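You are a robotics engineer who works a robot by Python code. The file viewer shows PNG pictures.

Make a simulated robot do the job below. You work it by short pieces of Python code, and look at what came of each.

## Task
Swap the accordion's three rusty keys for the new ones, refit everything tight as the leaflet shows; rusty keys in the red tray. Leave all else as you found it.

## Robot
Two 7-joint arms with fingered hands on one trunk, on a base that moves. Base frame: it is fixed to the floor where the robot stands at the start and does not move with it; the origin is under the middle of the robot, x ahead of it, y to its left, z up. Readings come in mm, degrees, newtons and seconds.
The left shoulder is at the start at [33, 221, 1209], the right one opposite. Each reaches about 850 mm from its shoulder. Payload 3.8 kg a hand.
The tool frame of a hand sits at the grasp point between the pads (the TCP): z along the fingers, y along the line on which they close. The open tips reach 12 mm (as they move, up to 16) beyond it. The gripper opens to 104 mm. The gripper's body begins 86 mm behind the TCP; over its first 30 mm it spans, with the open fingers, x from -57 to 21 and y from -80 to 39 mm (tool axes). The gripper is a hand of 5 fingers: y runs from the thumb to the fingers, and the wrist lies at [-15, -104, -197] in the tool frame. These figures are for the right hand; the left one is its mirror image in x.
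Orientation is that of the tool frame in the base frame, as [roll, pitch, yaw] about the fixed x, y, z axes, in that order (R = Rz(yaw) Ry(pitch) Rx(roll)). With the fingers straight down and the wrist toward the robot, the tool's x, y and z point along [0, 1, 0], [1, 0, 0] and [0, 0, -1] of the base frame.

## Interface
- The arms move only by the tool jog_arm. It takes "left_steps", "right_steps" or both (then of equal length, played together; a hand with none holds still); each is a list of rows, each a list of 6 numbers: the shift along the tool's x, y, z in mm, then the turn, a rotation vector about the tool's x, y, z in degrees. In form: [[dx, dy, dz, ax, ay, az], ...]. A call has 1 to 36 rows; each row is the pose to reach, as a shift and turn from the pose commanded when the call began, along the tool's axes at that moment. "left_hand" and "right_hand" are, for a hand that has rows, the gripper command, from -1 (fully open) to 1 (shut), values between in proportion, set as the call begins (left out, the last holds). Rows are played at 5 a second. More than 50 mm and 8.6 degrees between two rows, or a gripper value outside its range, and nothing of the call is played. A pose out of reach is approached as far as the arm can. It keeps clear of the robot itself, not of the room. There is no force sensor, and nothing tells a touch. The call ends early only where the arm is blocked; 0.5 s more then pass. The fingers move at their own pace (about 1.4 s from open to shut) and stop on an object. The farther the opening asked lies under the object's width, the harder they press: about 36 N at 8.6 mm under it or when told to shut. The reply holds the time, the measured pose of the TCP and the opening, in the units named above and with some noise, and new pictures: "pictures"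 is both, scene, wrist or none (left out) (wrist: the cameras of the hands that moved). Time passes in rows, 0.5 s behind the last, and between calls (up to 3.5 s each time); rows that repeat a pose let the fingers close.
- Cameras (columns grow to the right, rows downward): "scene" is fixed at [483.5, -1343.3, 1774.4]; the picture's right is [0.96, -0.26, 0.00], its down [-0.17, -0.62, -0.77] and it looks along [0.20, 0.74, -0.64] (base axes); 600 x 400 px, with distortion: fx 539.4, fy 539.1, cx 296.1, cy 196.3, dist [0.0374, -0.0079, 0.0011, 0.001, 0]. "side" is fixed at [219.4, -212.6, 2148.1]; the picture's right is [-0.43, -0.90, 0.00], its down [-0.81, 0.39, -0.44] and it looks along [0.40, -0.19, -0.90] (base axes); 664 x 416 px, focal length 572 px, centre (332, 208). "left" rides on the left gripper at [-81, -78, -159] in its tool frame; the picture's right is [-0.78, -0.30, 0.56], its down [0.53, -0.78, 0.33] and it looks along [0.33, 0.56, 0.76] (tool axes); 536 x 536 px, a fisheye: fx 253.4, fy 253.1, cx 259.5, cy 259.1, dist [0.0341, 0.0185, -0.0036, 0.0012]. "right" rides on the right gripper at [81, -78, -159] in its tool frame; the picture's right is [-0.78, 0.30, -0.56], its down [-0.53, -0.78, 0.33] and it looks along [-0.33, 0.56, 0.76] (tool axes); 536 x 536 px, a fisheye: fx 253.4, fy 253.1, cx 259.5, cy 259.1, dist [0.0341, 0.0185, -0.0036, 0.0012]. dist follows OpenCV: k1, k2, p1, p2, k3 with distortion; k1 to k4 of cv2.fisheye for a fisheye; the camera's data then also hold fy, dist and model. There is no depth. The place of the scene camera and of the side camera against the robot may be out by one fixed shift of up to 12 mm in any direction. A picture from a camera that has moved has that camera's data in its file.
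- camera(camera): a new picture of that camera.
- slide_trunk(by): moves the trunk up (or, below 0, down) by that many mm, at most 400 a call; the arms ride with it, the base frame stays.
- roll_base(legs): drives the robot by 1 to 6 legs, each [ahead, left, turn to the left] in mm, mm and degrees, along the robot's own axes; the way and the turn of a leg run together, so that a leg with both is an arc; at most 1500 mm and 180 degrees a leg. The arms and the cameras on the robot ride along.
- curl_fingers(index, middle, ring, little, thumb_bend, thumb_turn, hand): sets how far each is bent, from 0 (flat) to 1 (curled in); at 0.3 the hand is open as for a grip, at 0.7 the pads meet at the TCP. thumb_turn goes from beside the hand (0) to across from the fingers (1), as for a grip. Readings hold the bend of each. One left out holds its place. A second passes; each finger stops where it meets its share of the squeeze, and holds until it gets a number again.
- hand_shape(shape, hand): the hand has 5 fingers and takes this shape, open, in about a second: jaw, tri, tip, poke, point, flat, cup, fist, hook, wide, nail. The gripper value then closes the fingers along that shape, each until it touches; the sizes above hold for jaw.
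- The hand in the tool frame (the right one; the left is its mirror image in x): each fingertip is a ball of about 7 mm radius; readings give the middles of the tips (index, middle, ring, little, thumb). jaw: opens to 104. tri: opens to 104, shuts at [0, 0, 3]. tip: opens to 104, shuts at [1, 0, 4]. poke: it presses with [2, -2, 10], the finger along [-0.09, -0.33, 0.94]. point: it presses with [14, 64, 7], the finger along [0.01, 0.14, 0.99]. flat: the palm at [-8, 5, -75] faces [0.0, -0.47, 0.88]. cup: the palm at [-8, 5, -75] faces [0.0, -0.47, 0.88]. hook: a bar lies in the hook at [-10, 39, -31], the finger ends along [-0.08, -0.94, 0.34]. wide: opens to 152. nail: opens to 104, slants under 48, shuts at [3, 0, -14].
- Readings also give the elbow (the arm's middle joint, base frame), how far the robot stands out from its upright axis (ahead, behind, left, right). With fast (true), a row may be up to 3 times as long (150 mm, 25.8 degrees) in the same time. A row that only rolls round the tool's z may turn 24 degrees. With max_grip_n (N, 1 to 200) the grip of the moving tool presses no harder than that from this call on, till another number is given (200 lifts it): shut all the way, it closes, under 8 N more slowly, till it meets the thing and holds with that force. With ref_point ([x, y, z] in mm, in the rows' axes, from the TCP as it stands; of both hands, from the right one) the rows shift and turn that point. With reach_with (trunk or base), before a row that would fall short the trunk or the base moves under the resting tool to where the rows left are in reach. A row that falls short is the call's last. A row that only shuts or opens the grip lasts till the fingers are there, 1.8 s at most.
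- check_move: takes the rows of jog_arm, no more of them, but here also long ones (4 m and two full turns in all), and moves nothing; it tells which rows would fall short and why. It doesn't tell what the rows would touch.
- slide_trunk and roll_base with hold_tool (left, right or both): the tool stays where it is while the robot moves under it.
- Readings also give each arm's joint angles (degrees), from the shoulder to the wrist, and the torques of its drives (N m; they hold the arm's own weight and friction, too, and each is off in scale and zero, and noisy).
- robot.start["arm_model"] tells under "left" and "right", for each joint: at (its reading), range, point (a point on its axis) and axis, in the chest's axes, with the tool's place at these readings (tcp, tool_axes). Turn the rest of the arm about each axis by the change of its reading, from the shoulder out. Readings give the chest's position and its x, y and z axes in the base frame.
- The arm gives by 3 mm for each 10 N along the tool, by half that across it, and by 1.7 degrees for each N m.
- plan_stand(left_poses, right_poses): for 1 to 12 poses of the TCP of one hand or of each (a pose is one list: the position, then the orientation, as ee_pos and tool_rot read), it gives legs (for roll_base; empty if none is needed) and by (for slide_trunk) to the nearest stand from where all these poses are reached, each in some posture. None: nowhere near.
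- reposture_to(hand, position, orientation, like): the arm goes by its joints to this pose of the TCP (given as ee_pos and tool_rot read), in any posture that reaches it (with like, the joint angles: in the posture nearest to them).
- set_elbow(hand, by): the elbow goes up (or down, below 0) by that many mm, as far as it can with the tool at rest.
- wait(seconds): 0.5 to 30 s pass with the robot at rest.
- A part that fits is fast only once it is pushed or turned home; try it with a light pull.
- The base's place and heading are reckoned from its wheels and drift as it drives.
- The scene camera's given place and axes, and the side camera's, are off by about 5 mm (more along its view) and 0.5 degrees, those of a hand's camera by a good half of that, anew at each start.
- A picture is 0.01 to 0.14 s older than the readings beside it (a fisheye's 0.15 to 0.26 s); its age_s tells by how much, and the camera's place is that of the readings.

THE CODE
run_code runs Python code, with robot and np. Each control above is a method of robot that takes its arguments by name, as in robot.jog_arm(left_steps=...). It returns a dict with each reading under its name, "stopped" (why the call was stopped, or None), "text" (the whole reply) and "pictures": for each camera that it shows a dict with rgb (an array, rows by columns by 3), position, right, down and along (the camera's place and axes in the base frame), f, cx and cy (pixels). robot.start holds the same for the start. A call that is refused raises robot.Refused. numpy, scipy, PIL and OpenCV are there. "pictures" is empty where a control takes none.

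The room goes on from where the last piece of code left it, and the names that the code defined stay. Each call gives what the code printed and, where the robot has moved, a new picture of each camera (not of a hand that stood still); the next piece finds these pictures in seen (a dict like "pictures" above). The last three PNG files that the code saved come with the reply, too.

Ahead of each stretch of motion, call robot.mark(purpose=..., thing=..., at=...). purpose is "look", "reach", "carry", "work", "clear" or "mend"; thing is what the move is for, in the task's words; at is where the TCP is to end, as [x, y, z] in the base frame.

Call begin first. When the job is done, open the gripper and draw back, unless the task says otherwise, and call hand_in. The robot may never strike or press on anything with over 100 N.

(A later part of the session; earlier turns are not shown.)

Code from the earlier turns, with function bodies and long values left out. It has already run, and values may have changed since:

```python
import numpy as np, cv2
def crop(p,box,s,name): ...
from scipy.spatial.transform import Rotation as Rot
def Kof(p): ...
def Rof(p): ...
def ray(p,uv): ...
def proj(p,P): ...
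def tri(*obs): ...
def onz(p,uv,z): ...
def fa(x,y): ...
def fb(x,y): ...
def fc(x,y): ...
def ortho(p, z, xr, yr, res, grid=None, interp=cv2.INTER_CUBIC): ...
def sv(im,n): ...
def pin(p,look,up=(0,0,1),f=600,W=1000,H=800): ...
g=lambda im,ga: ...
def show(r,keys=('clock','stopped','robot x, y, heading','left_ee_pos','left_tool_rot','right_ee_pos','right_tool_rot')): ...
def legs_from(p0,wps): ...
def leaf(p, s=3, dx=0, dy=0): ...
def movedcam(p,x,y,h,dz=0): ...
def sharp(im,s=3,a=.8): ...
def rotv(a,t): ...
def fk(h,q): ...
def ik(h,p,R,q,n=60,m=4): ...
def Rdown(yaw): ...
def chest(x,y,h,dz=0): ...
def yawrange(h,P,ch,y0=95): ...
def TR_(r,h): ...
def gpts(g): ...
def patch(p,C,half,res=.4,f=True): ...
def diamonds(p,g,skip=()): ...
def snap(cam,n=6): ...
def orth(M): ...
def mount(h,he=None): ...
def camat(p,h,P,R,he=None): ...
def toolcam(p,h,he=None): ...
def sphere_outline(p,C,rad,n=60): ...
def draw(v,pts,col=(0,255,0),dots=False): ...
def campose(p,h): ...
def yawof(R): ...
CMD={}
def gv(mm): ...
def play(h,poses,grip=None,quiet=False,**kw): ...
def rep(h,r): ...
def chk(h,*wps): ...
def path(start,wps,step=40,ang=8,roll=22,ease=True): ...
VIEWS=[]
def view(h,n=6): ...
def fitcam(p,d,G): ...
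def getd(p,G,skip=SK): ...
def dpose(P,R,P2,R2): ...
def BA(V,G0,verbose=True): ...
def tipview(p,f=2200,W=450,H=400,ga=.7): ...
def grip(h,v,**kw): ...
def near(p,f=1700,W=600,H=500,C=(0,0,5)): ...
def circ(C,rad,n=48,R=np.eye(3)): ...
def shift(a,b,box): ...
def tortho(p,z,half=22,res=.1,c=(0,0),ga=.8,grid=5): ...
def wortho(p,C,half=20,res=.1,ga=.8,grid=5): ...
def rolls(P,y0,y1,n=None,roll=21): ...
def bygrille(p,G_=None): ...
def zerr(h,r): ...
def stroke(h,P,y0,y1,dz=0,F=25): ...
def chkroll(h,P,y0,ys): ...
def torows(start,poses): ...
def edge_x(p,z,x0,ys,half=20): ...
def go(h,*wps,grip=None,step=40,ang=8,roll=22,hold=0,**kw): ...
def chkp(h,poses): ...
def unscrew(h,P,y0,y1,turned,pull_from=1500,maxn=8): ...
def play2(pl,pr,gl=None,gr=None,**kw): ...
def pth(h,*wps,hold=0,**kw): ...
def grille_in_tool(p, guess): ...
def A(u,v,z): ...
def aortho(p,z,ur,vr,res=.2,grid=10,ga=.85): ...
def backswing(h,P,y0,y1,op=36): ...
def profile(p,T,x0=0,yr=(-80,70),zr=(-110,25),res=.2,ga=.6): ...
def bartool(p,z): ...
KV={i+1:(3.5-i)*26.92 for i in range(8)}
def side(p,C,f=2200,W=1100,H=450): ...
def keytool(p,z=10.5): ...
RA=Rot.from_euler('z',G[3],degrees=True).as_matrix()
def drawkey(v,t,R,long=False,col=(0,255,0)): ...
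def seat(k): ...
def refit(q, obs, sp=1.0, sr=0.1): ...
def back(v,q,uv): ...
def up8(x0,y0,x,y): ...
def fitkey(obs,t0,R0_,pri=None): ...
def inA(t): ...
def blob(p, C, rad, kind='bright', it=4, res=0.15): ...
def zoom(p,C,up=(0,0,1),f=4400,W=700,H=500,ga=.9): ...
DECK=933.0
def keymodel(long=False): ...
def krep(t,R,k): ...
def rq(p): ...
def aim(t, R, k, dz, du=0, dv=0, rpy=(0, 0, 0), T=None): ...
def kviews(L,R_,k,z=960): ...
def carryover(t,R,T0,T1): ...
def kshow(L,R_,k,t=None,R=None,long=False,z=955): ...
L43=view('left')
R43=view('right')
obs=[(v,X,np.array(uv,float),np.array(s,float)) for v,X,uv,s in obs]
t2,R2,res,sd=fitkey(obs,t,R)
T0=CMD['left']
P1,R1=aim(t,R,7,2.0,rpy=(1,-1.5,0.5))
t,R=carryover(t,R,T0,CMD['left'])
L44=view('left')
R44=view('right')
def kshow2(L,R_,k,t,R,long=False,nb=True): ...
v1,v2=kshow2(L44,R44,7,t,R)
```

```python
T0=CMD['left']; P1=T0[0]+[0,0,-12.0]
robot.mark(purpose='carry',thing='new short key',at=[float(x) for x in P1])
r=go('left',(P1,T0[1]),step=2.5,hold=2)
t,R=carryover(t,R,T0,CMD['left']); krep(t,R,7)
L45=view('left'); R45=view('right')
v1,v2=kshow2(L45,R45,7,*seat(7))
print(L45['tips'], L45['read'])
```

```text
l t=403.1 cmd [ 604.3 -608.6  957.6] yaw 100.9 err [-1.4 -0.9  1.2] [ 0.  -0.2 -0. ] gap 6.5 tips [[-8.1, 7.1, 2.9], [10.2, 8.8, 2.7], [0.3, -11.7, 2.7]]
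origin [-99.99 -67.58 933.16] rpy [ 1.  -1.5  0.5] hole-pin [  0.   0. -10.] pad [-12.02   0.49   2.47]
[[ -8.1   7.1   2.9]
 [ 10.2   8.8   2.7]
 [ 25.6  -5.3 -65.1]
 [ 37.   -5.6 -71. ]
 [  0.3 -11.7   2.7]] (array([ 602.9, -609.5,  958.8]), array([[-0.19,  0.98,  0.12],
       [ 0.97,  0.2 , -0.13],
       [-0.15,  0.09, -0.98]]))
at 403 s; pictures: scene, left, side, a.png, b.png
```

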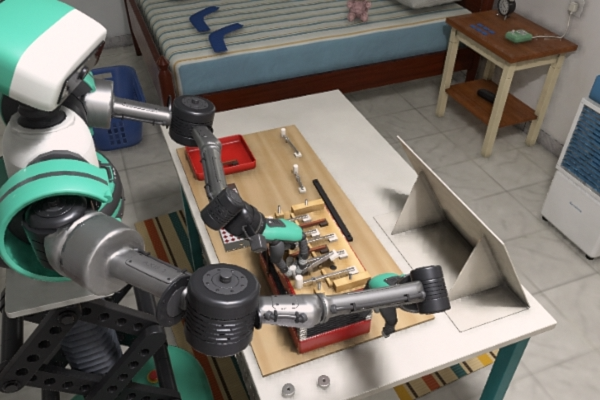

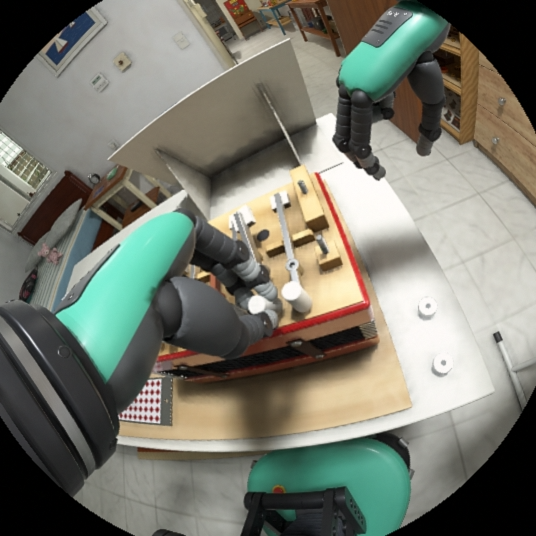

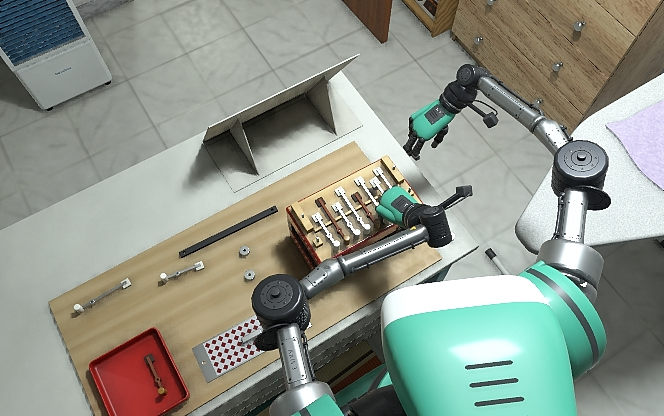

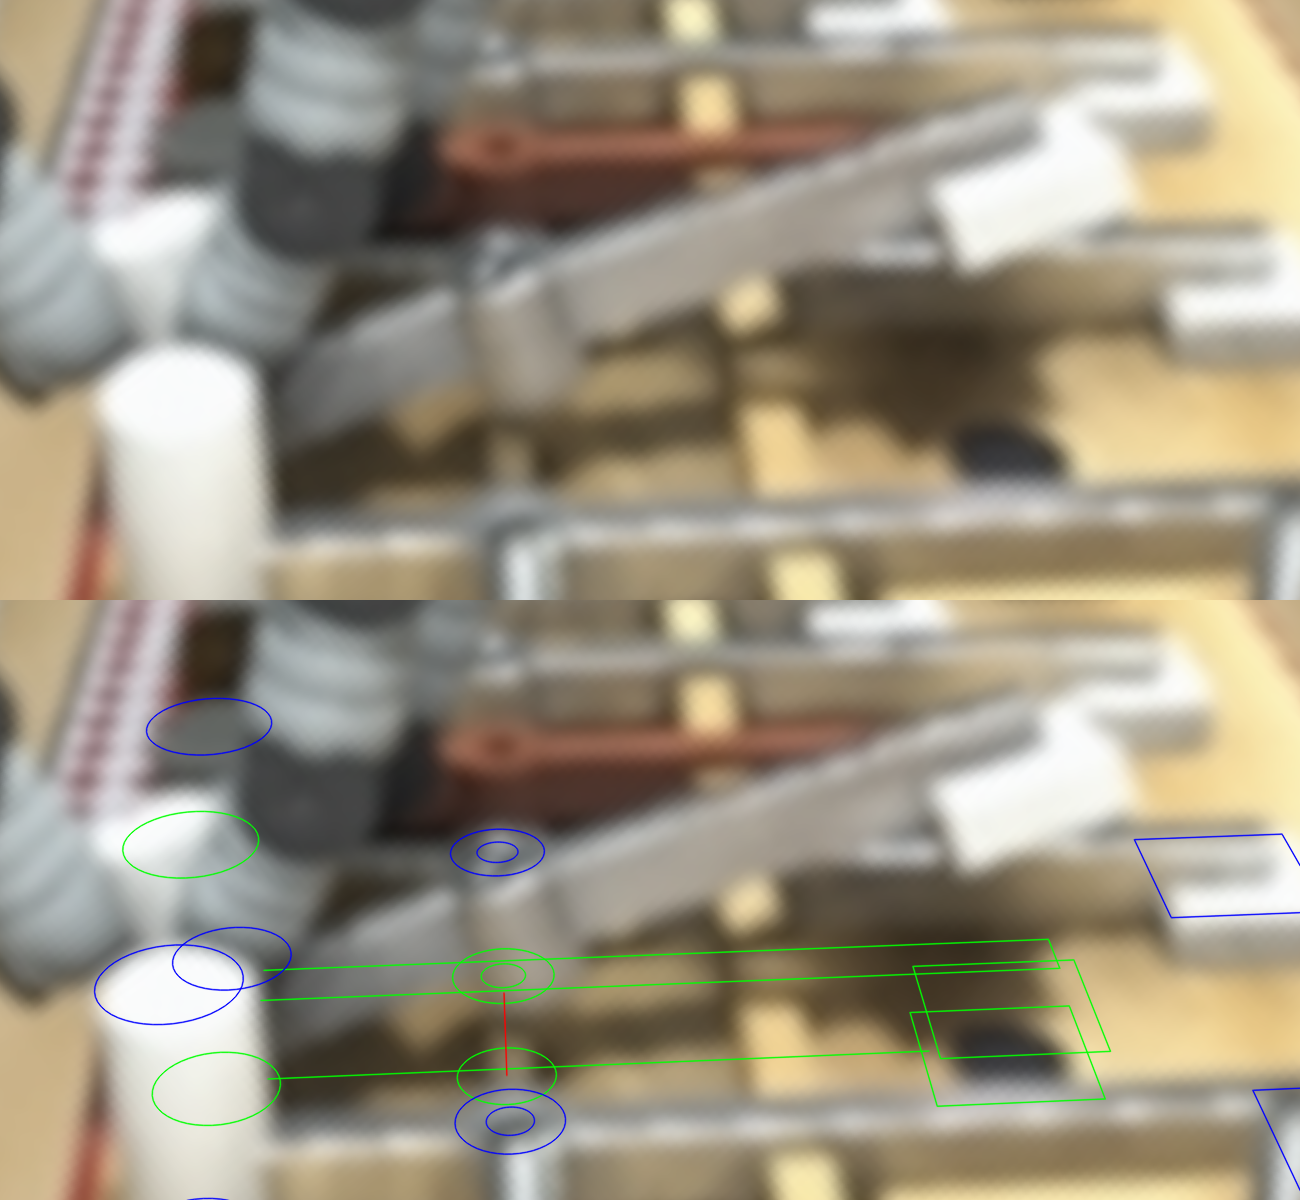

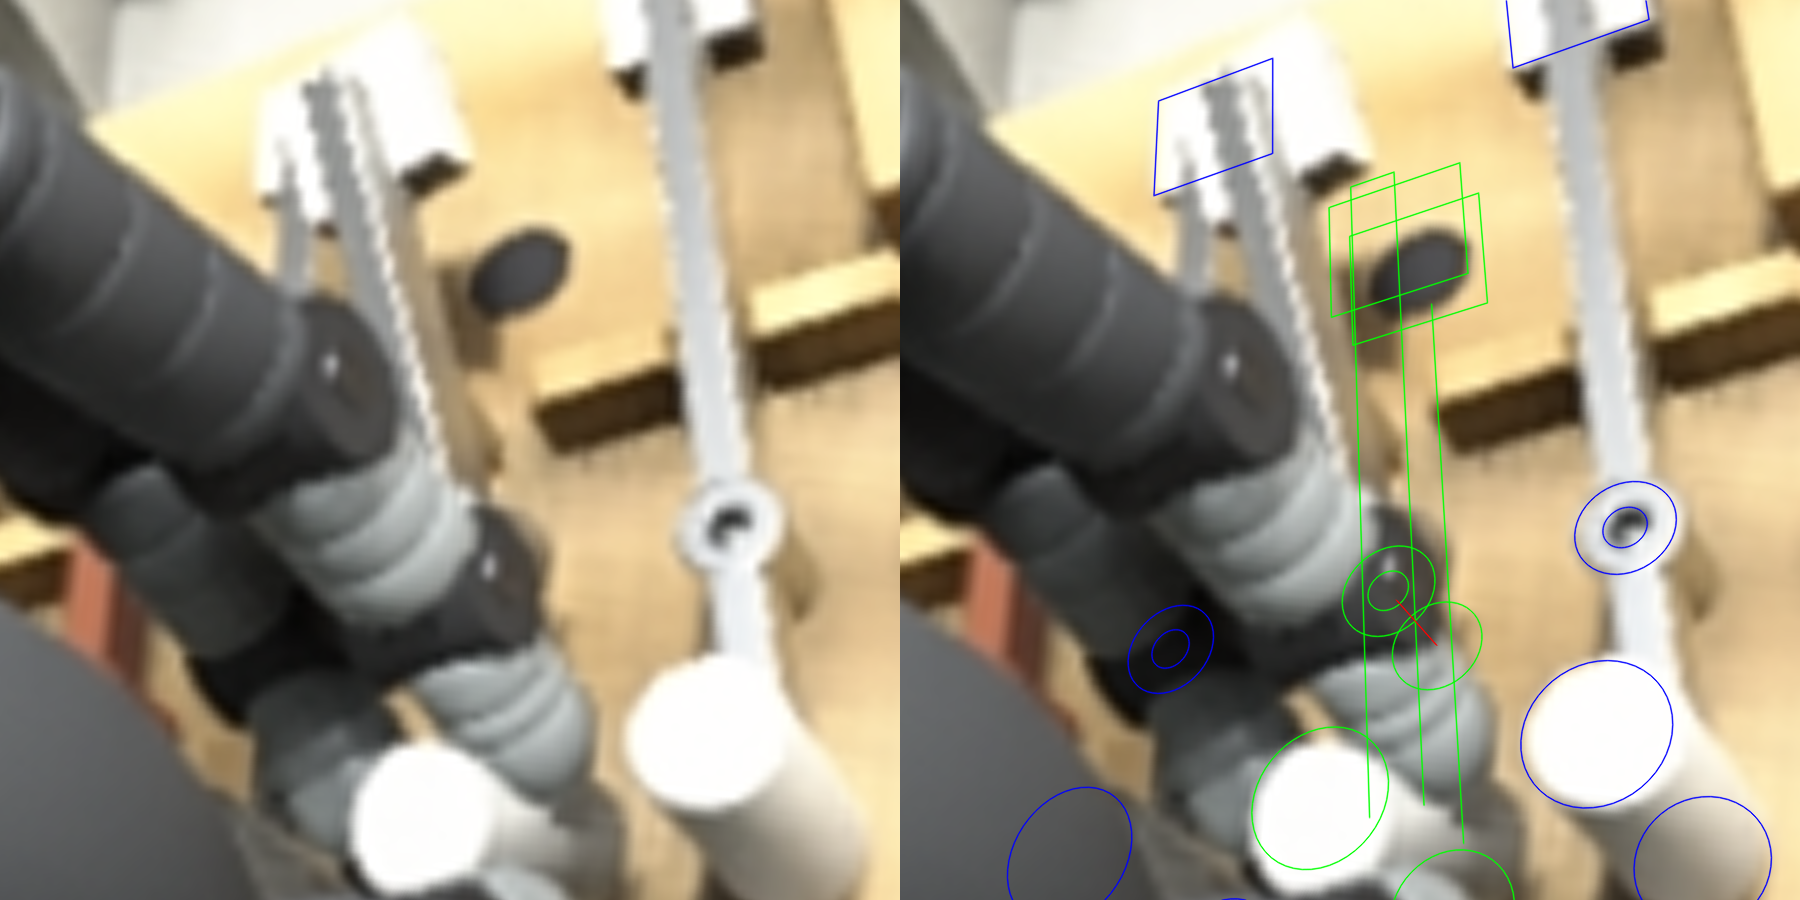

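```python
print(len(VIEWS))
tiles=[]
for i,p in enumerate(VIEWS):
    if i<len(VIEWS)-30: continue
    q=rq(p) if p['h']=='right' else camat(p,'left',*p['cmd'])
    X=A(-68,KV[7],941); d=np.linalg.norm(X-np.array(q['position']))
    print(i,p['h'],p['cmd'][0].round(0),round(d), inA(np.array(q['position'])).round(0))
    v=pin(q,X,f=d*7,W=280,H=280)
    im=v['rgb'].copy(); cv2.putText(im,str(i),(5,20),0,.7,(255,0,0),2); tiles.append(im)
while len(tiles)%6: tiles.append(tiles[0]*0)
sv(np.vstack([np.hstack(tiles[i:i+6]) for i in range(0,len(tiles),6)]),'a.png')
```

```text
98
68 right [ 725. -765.  935.] 285 [ -70. -305. 1098.]
69 left [ 605. -607.  977.] 234 [-177. -148. 1132.]
70 right [ 725. -765.  935.] 285 [ -70. -305. 1098.]
71 left [530.  45. 850.] 601 [-237.  506. 1005.]
72 right [ 725. -765.  935.] 285 [ -70. -305. 1098.]
73 left [535.  38. 802.] 589 [-232.  498.  957.]
74 left [535.  38. 802.] 589 [-232.  498.  957.]
75 left [ 662. -143.  830.] 385 [-109.  313.  985.]
76 left [ 662. -143.  798.] 367 [-89. 299. 952.]
77 left [ 662. -143.  798.] 367 [-89. 299. 952.]
78 left [ 605. -607.  985.] 238 [-159. -162. 1140.]
79 right [ 725. -765.  935.] 285 [ -70. -305. 1098.]
80 left [ 605. -607. 1007.] 257 [-159. -162. 1162.]
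81 right [ 725. -765.  935.] 285 [ -70. -305. 1098.]
82 left [ 602. -608.  976.] 238 [-212. -136. 1117.]
83 right [ 725. -765.  935.] 285 [ -70. -305. 1098.]
84 left [ 601. -612.  971.] 233 [-192. -168. 1111.]
85 right [ 725. -765.  935.] 285 [ -70. -305. 1098.]
86 left [ 601. -612.  963.] 228 [-192. -168. 1103.]
87 right [ 725. -765.  935.] 285 [ -70. -305. 1098.]
88 left [ 601. -609.  976.] 238 [-212. -143. 1116.]
89 right [ 725. -765.  935.] 285 [ -70. -305. 1098.]
90 left [ 601. -609.  976.] 238 [-212. -143. 1116.]
91 right [ 725. -765.  935.] 285 [ -70. -305. 1098.]
92 left [ 604. -608.  971.] 233 [-190. -136. 1127.]
93 right [ 725. -765.  935.] 285 [ -70. -305. 1098.]
94 left [ 604. -609.  970.] 230 [-181. -140. 1127.]
95 right [ 725. -765.  935.] 285 [ -70. -305. 1098.]
96 left [ 604. -609.  958.] 220 [-181. -140. 1115.]
97 right [ 725. -765.  935.] 285 [ -70. -305. 1098.]
at 403 s; pictures: a.png
```

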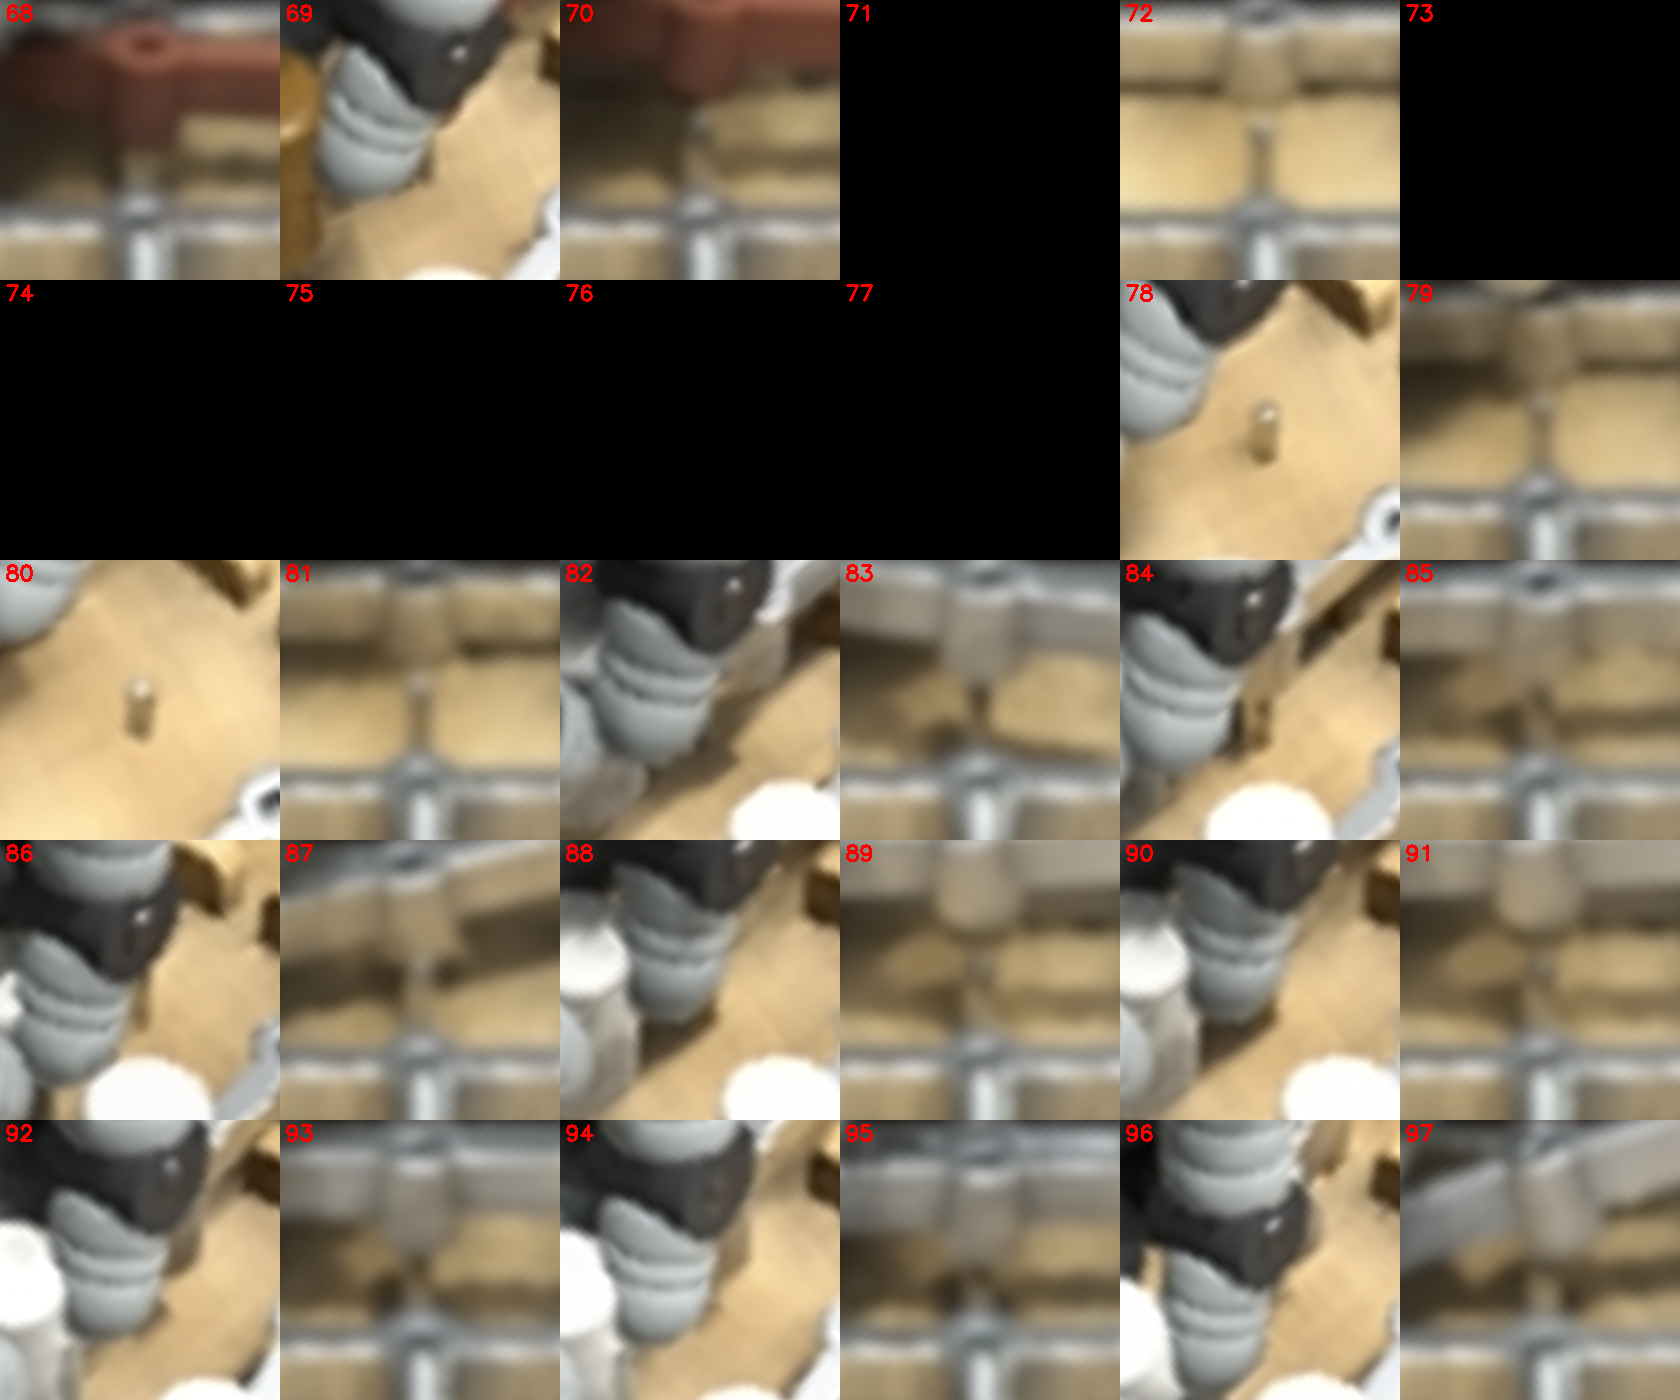

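```python
def avgread(h,n=20):
    Ps=[];Rs=[]
    for i in range(n):
        r=robot.camera(camera='side'); 
        try: P,Rr=TR_(r,h)
        except Exception as e: print('no readings',r.keys()); return None
        Ps.append(P);Rs.append(Rot.from_matrix(Rr@CMD[h][1].T).as_rotvec(degrees=True))
    return np.mean(Ps,0)-CMD[h][0],np.std(Ps,0),np.mean(Rs,0),np.std(Rs,0)
print(avgread('left')); print(avgread('right'))
v1,v2=kviews(L45,R45,7,955)
obs=[(v1,(32,0,13.2),(503,268),5),(v1,(78.7,-9.3,0),(972,268),6),(v1,(97.3,-9.3,0),(1140,195),6),(v1,(0,0,31),(160,225),8),(v1,(32,-5.5,0),(535,412),6),
(v2,(97.3,-9.3,6.3),(412,15),6),(v2,(78.7,-9.3,0),(470,167),4),(v2,(0,0,31),(422,818),2.5),(v2,(55,0,13.2),(400,330),(5,60))]
obs=[(v,X,np.array(uv,float),np.array(s,float)) for v,X,uv,s in obs]
t2,R2,res,sd=fitkey(obs,t,R); print(res.round(1),sd); krep(t2,R2,7)
v1,v2=kshow2(L45,R45,7,t2,R2)
```

```text
no readings dict_keys(['stopped', 'text', 'taken', 'pictures'])
None
no readings dict_keys(['stopped', 'text', 'taken', 'pictures'])
None
[-0.9  1.4 -0.8  0.7 -0.9  3.2 -1.3  0.4  1.3 -1.6 -1.1 -1.3 -0.2 -1.8  0.2 -0.  -2.2  0.1] [0.33 1.64 0.56 3.04 0.39 0.62]
origin [-94.88 -72.17 937.47] rpy [ -7.46 -16.13   6.17] hole-pin [ 3.69 -1.56  2.37] pad [-10.83   4.22  28.93]
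at 403 s; pictures: a.png, b.png
```

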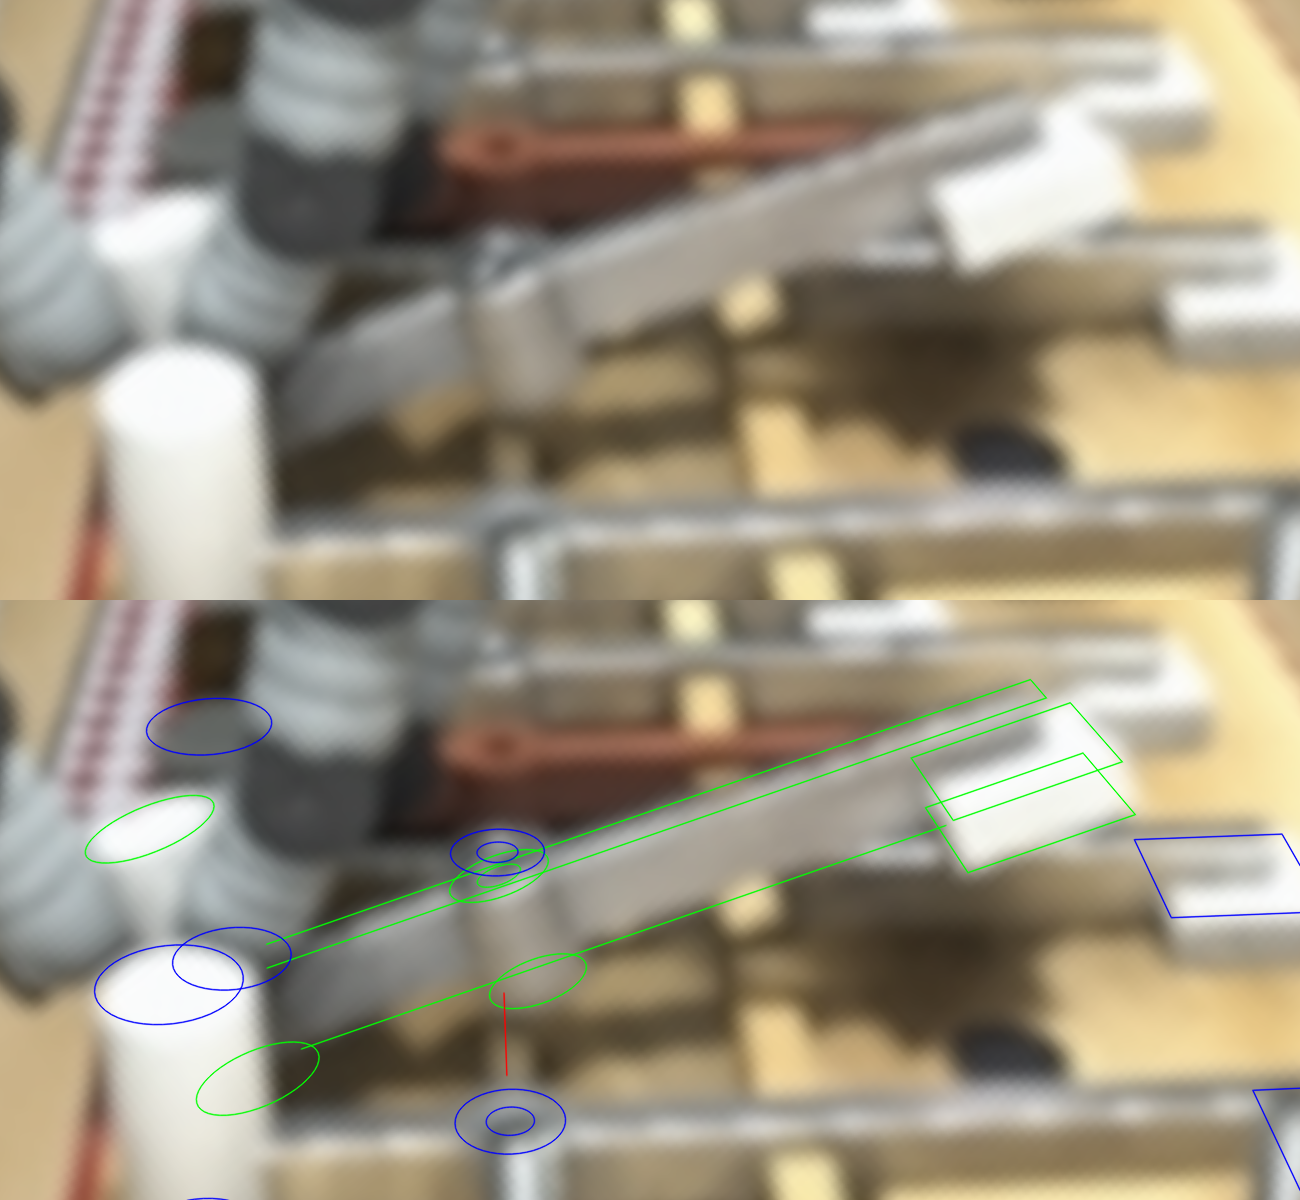

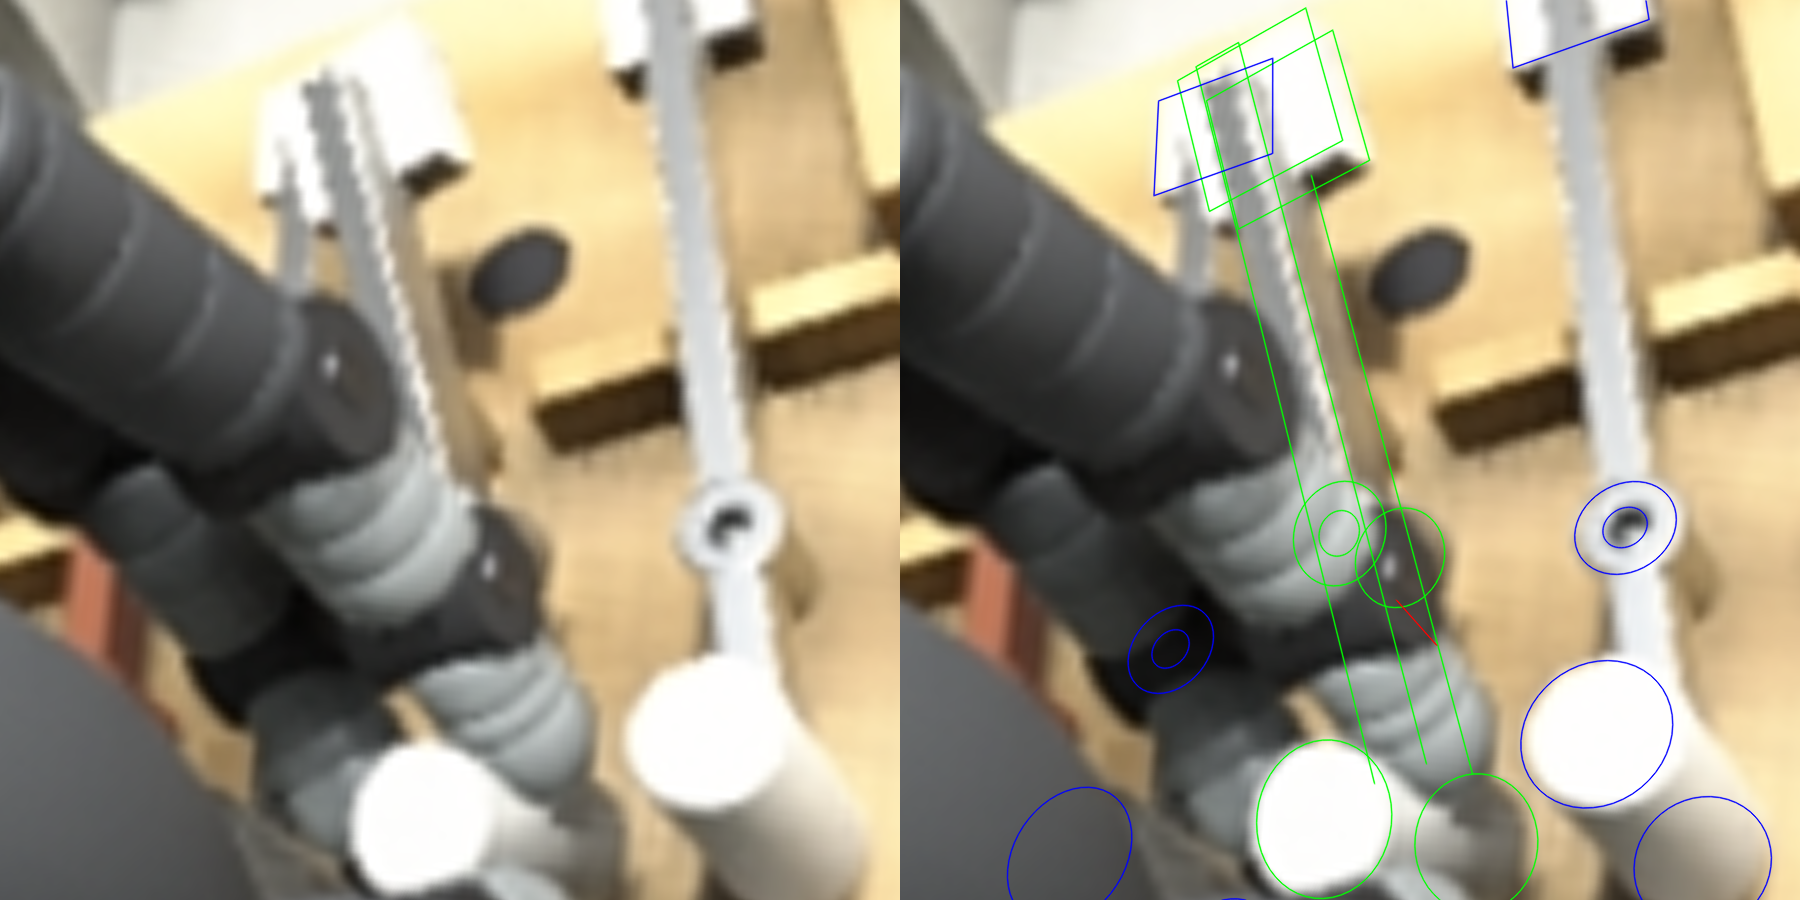

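```python
out=[]
for i in (78,80):
    p=VIEWS[i]; q=camat(p,'left',*p['cmd'])
    v=pin(q,A(-68,KV[7]-13,941),up=(1,0,0),f=3500,W=800,H=700)
    raw=v['rgb'].copy()
    for z in (933,942.5): draw(v,circ(A(-68,KV[7],z),1.8),(255,0,0))
    for l in keymodel(True)[:5]: draw(v,l@RA.T+seat(8)[0],(0,0,255))
    out.append(np.hstack([raw,v['rgb']]))
sv(np.vstack(out),'a.png')
out=[]
for i in (92,94):
    p=VIEWS[i]; q=camat(p,'left',*p['cmd'])
    v=pin(q,A(-68,KV[7]-8,946),up=(1,0,0),f=3000,W=900,H=1100)
    im=(255*(v['rgb']/255.)**1.0).astype(np.uint8)
    out.append(im)
sv(np.hstack(out),'b.png')
```

```text
at 403 s; pictures: a.png, b.png
```

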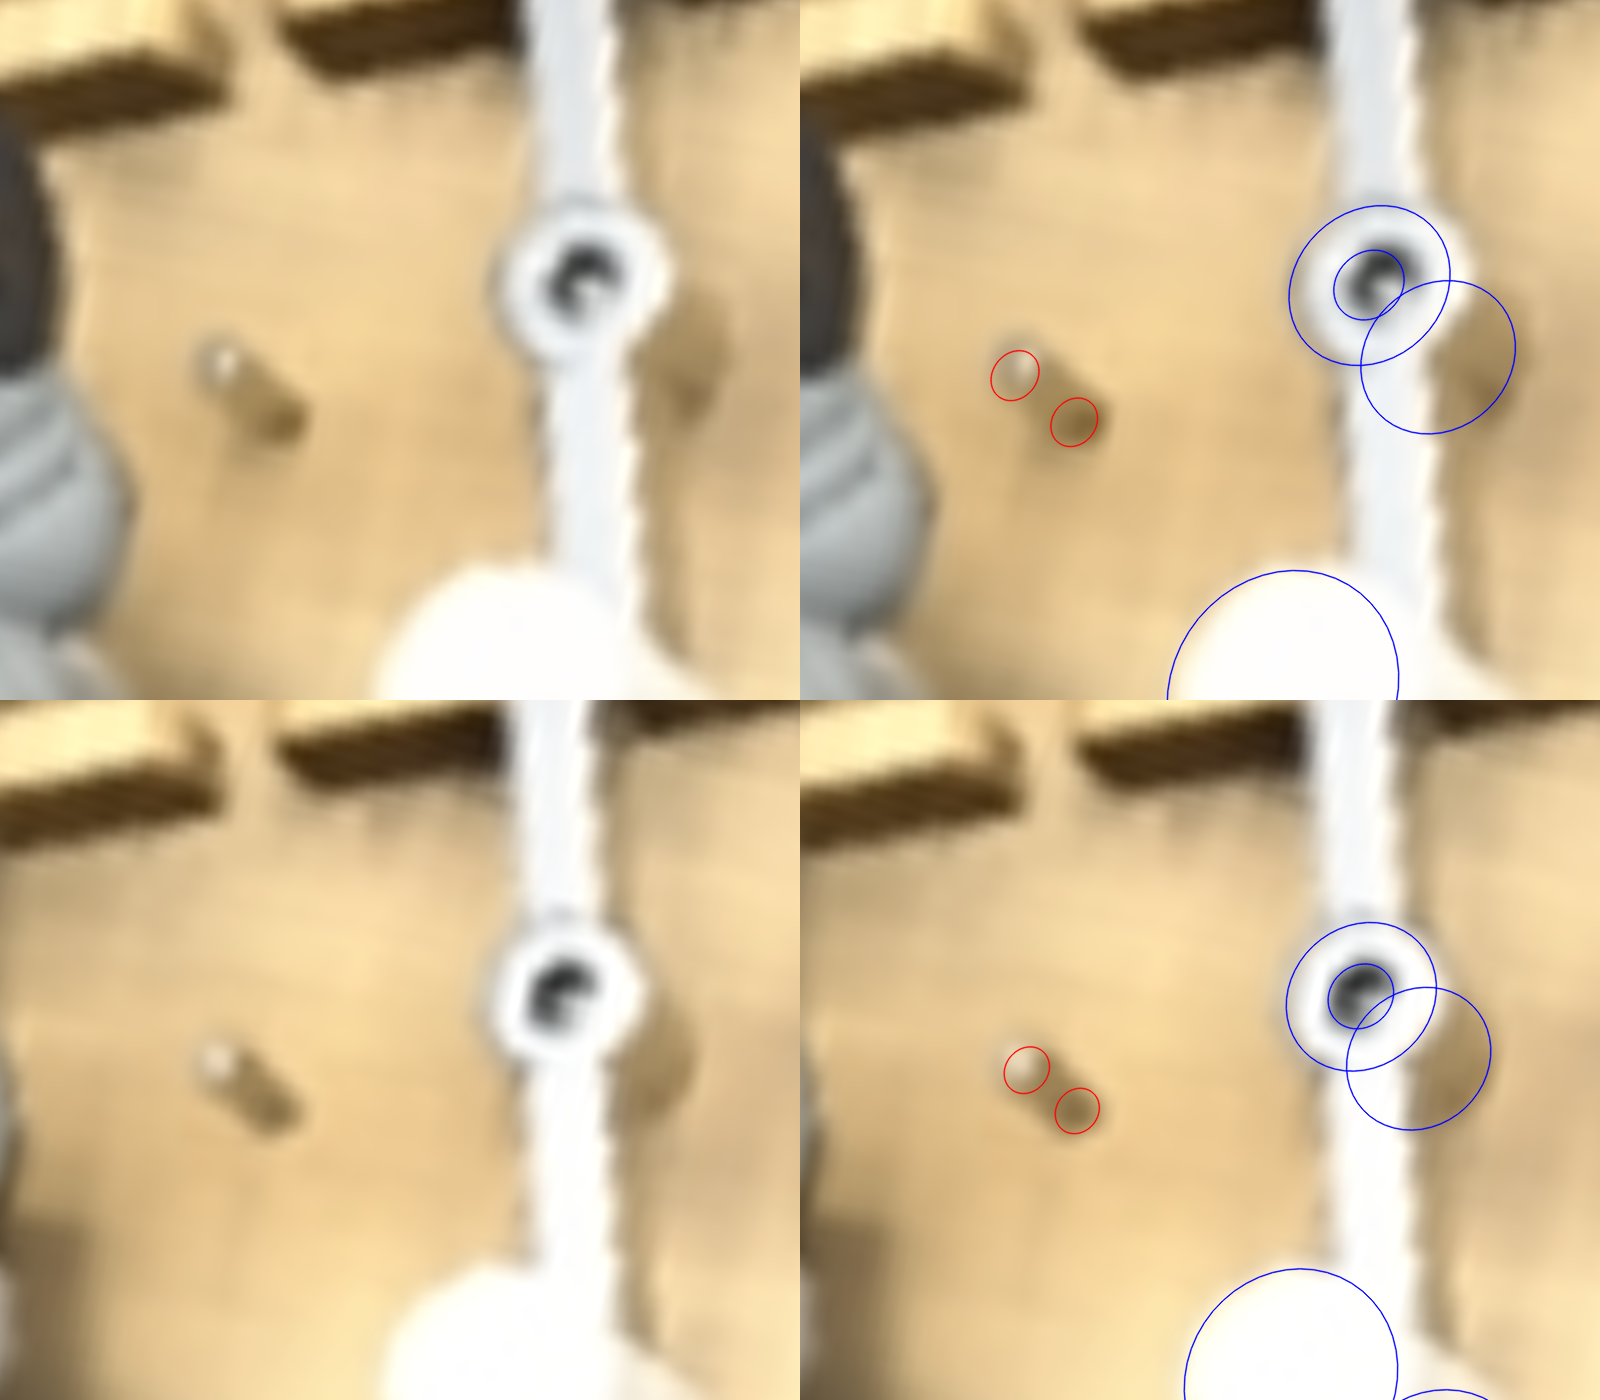

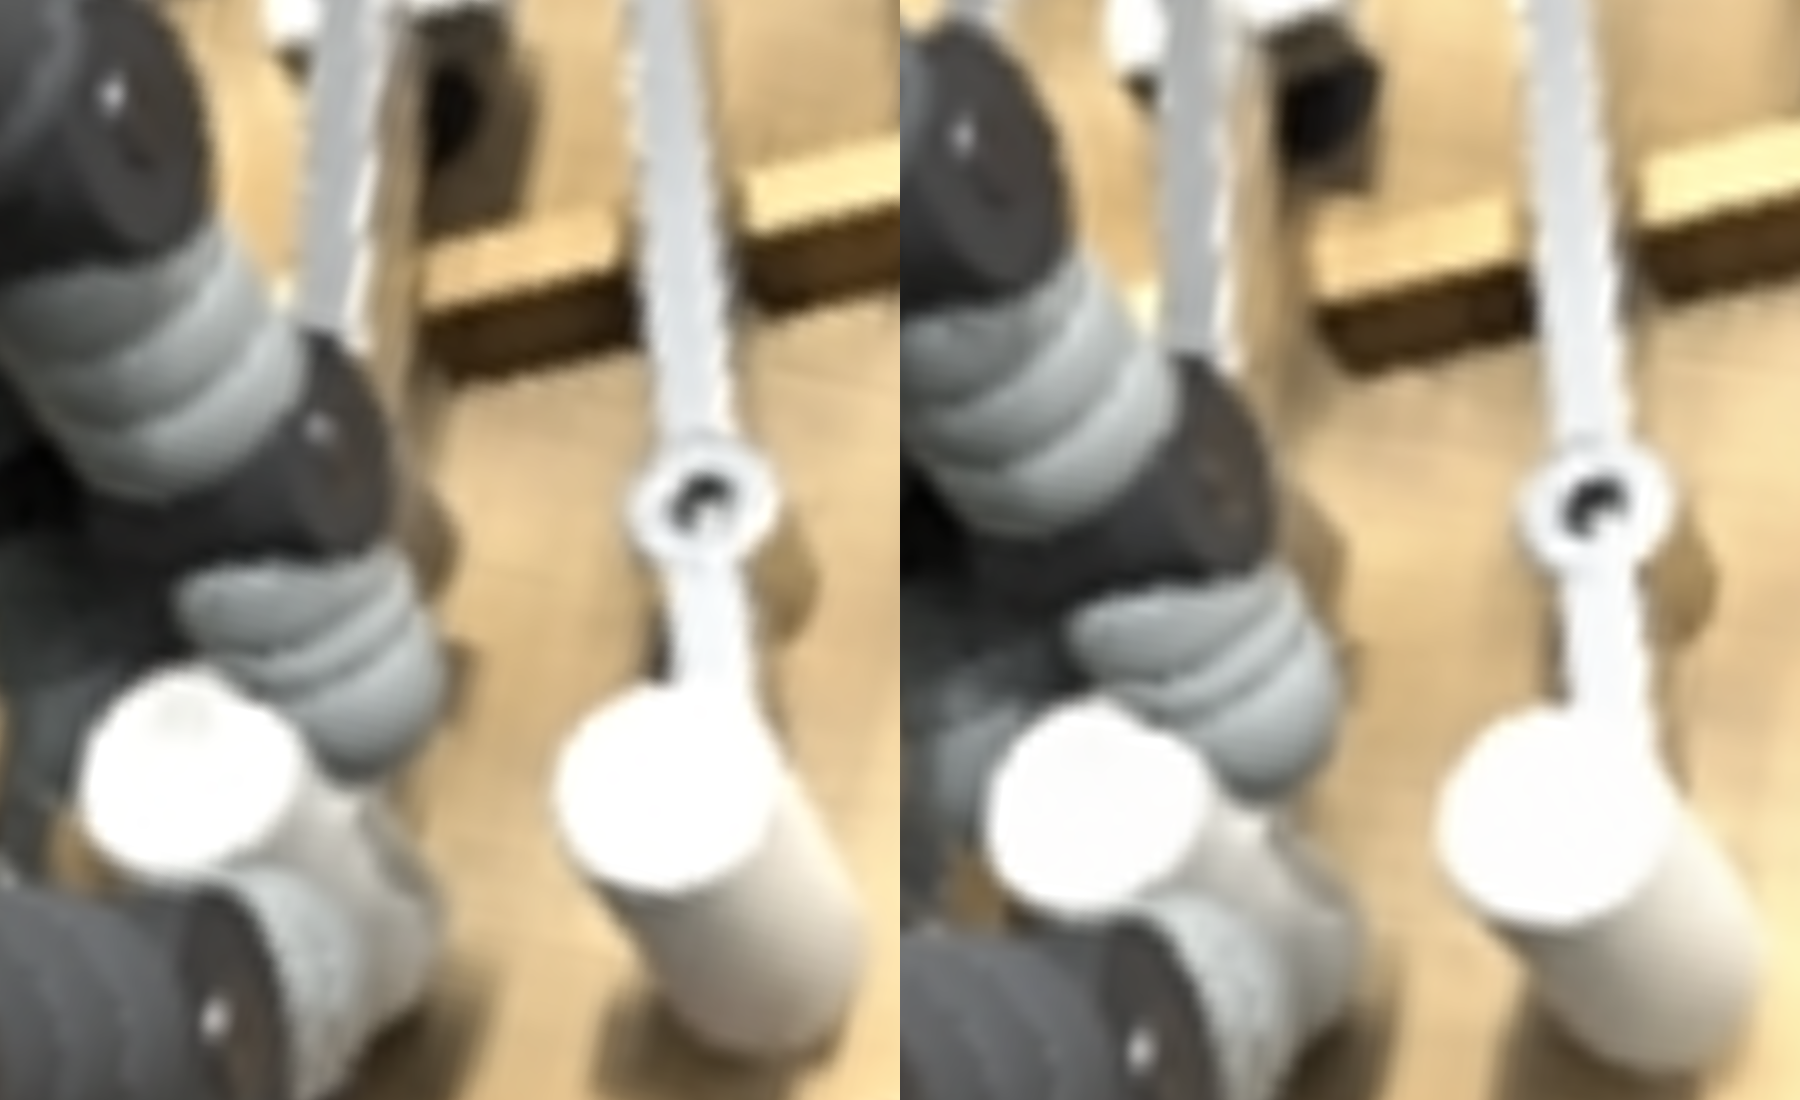

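```python
p=VIEWS[94]; q=camat(p,'left',*p['cmd'])
v=pin(q,A(-68,KV[7]-8,946),up=(1,0,0),f=3000,W=900,H=1100)
def rmost(v,C,r,Rk=np.eye(3)):
    a=np.linspace(0,2*np.pi,200); X=np.c_[r*np.cos(a),r*np.sin(a),0*a]@Rk.T+C; uv=proj(v,X); return uv[uv[:,0].argmax()]
print('k8 boss',rmost(v,A(-68,KV[8],933),5.6),'k8 button',rmost(v,A(-100,KV[8],933),7),'pin',rmost(v,A(-68,KV[7]+.45,933),2))
for dv in(-1,0,1): print(dv,'boss',rmost(v,A(-68,KV[7]+dv,944.8),5.6),'button',rmost(v,A(-100,KV[7]+dv,944),7))
im=v['rgb'][430:1080,330:900].astype(float)
sv(cv2.resize(np.clip((im-60)*1.6,0,255).astype(np.uint8),None,fx=2,fy=2,interpolation=cv2.INTER_CUBIC),'a.png')
for y,x0,x1 in((555,425,475),(580,790,845),(935,435,490),(970,830,890)):
    print(y,[(x,int(v['rgb'][y-6:y+7,x].mean())) for x in range(x0,x1,3)])
```

```text
k8 boss [813.94 573.  ] k8 button [872.04 966.31] pin [431.18 644.26]
-1 boss [438.14 563.26] button [470.6 962.2]
0 boss [425.69 565.86] button [457.14 964.44]
1 boss [413.26 568.45] button [443.72 966.68]
555 [(425, 118), (428, 117), (431, 119), (434, 124), (437, 130), (440, 137), (443, 147), (446, 160), (449, 172), (452, 182), (455, 192), (458, 201), (461, 205), (464, 206), (467, 206), (470, 207), (473, 208)]
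580 [(790, 131), (793, 131), (796, 130), (799, 130), (802, 130), (805, 129), (808, 130), (811, 135), (814, 146), (817, 159), (820, 171), (823, 183), (826, 193), (829, 197), (832, 199), (835, 200), (838, 201), (841, 201), (844, 200)]
935 [(435, 158), (438, 157), (441, 156), (444, 154), (447, 153), (450, 152), (453, 152), (456, 153), (459, 155), (462, 158), (465, 161), (468, 166), (471, 169), (474, 173), (477, 176), (480, 178), (483, 179), (486, 178), (489, 179)]
970 [(830, 208), (833, 209), (836, 210), (839, 211), (842, 213), (845, 214), (848, 216), (851, 217), (854, 219), (857, 221), (860, 222), (863, 223), (866, 224), (869, 225), (872, 226), (875, 226), (878, 227), (881, 227), (884, 228), (887, 228)]
at 403 s; pictures: a.png
```

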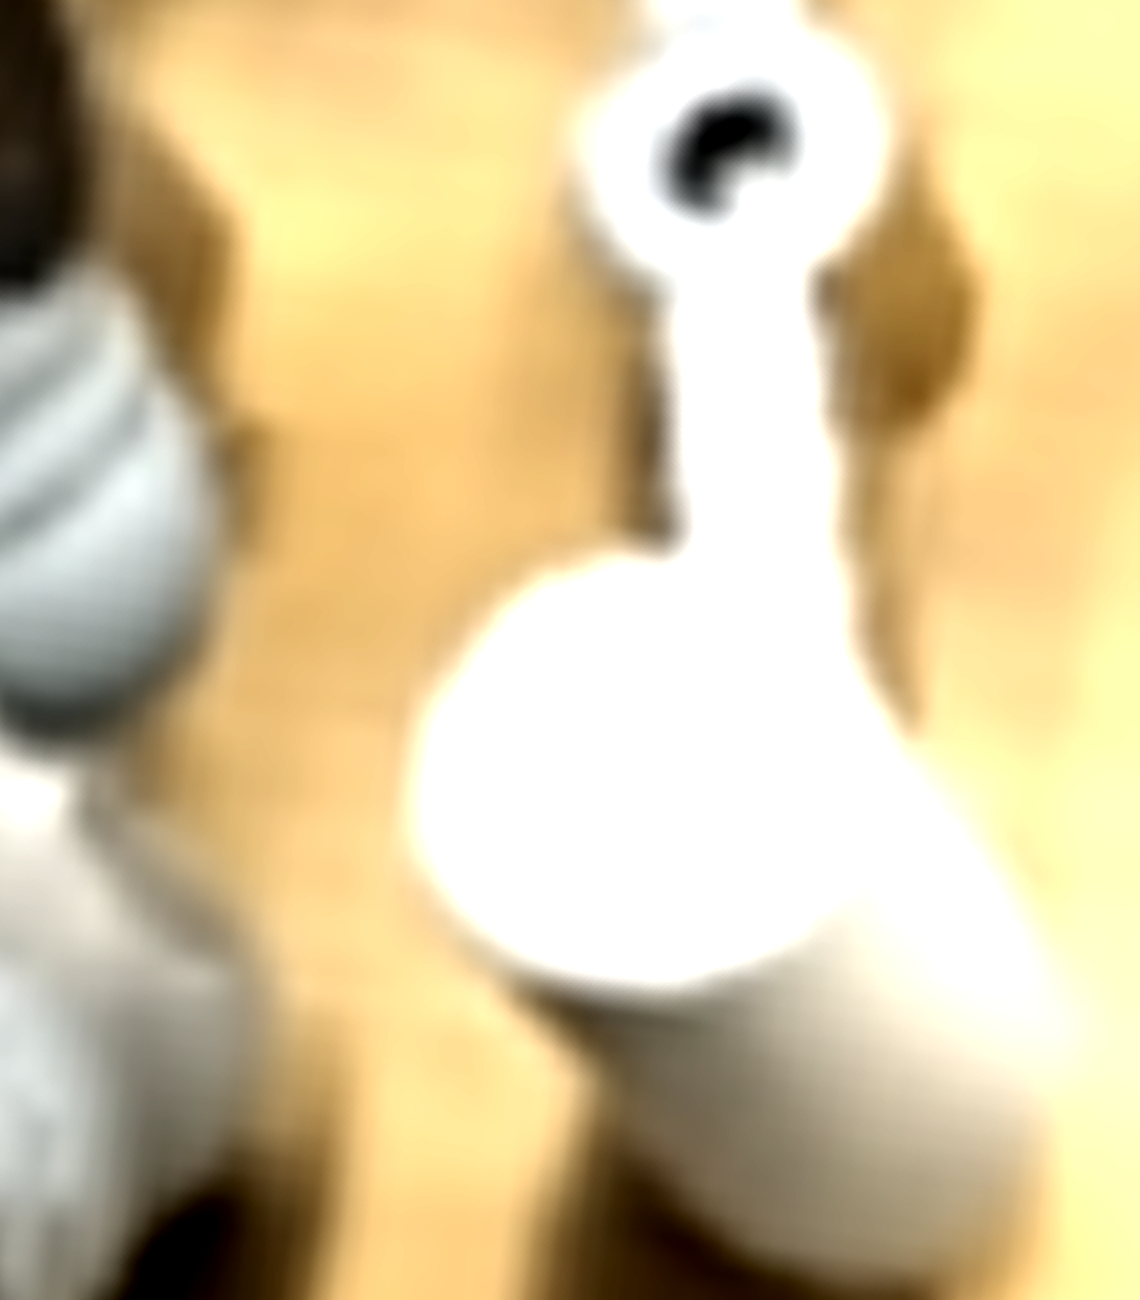

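```python
t,R=t2+RA@np.array([-.55,0.3,0]),R2
T0=CMD['left']
P1,R1=aim(t,R,7,6.0,du=0,dv=.45,rpy=(-1,-5,1))
print(P1,Rot.from_matrix(R1).as_euler('xyz',degrees=True))
robot.mark(purpose='mend',thing='new short key',at=[float(x) for x in P1])
r=go('left',(T0[0]+[0,0,4],T0[1],4),(P1,R1,5),ang=4,hold=2)
t,R=carryover(t,R,T0,CMD['left']); krep(t,R,7)
L46=view('left'); R46=view('right')
v1,v2=kshow2(L46,R46,7,t,R)
print(L46['tips'], L46['read'])
```

```text
[ 604.06 -605.83  968.41] [-174.57    1.5    97.83]
l t=404.8 cmd [ 604.1 -605.8  968.4] yaw 97.8 err [-0.7 -1.2  1.1] [-0.2  0.1  0.1] gap 6.0 tips [[-9.2, 8.0, 2.8], [8.9, 10.0, 4.2], [0.0, -10.1, 3.4]]
origin [-99.87 -67.41 947.21] rpy [-1. -5.  1.] hole-pin [-0.    0.45  6.  ] pad [-12.22   1.42  21.88]
[[ -9.2   8.    2.8]
 [  8.9  10.    4.2]
 [ 25.6  -5.3 -65.1]
 [ 37.   -5.6 -71. ]
 [  0.  -10.1   3.4]] (array([ 603.4, -607. ,  969.5]), array([[-0.14,  0.99, -0.09],
       [ 0.99,  0.13, -0.04],
       [-0.03, -0.1 , -0.99]]))
at 405 s; pictures: scene, left, side, a.png, b.png
```

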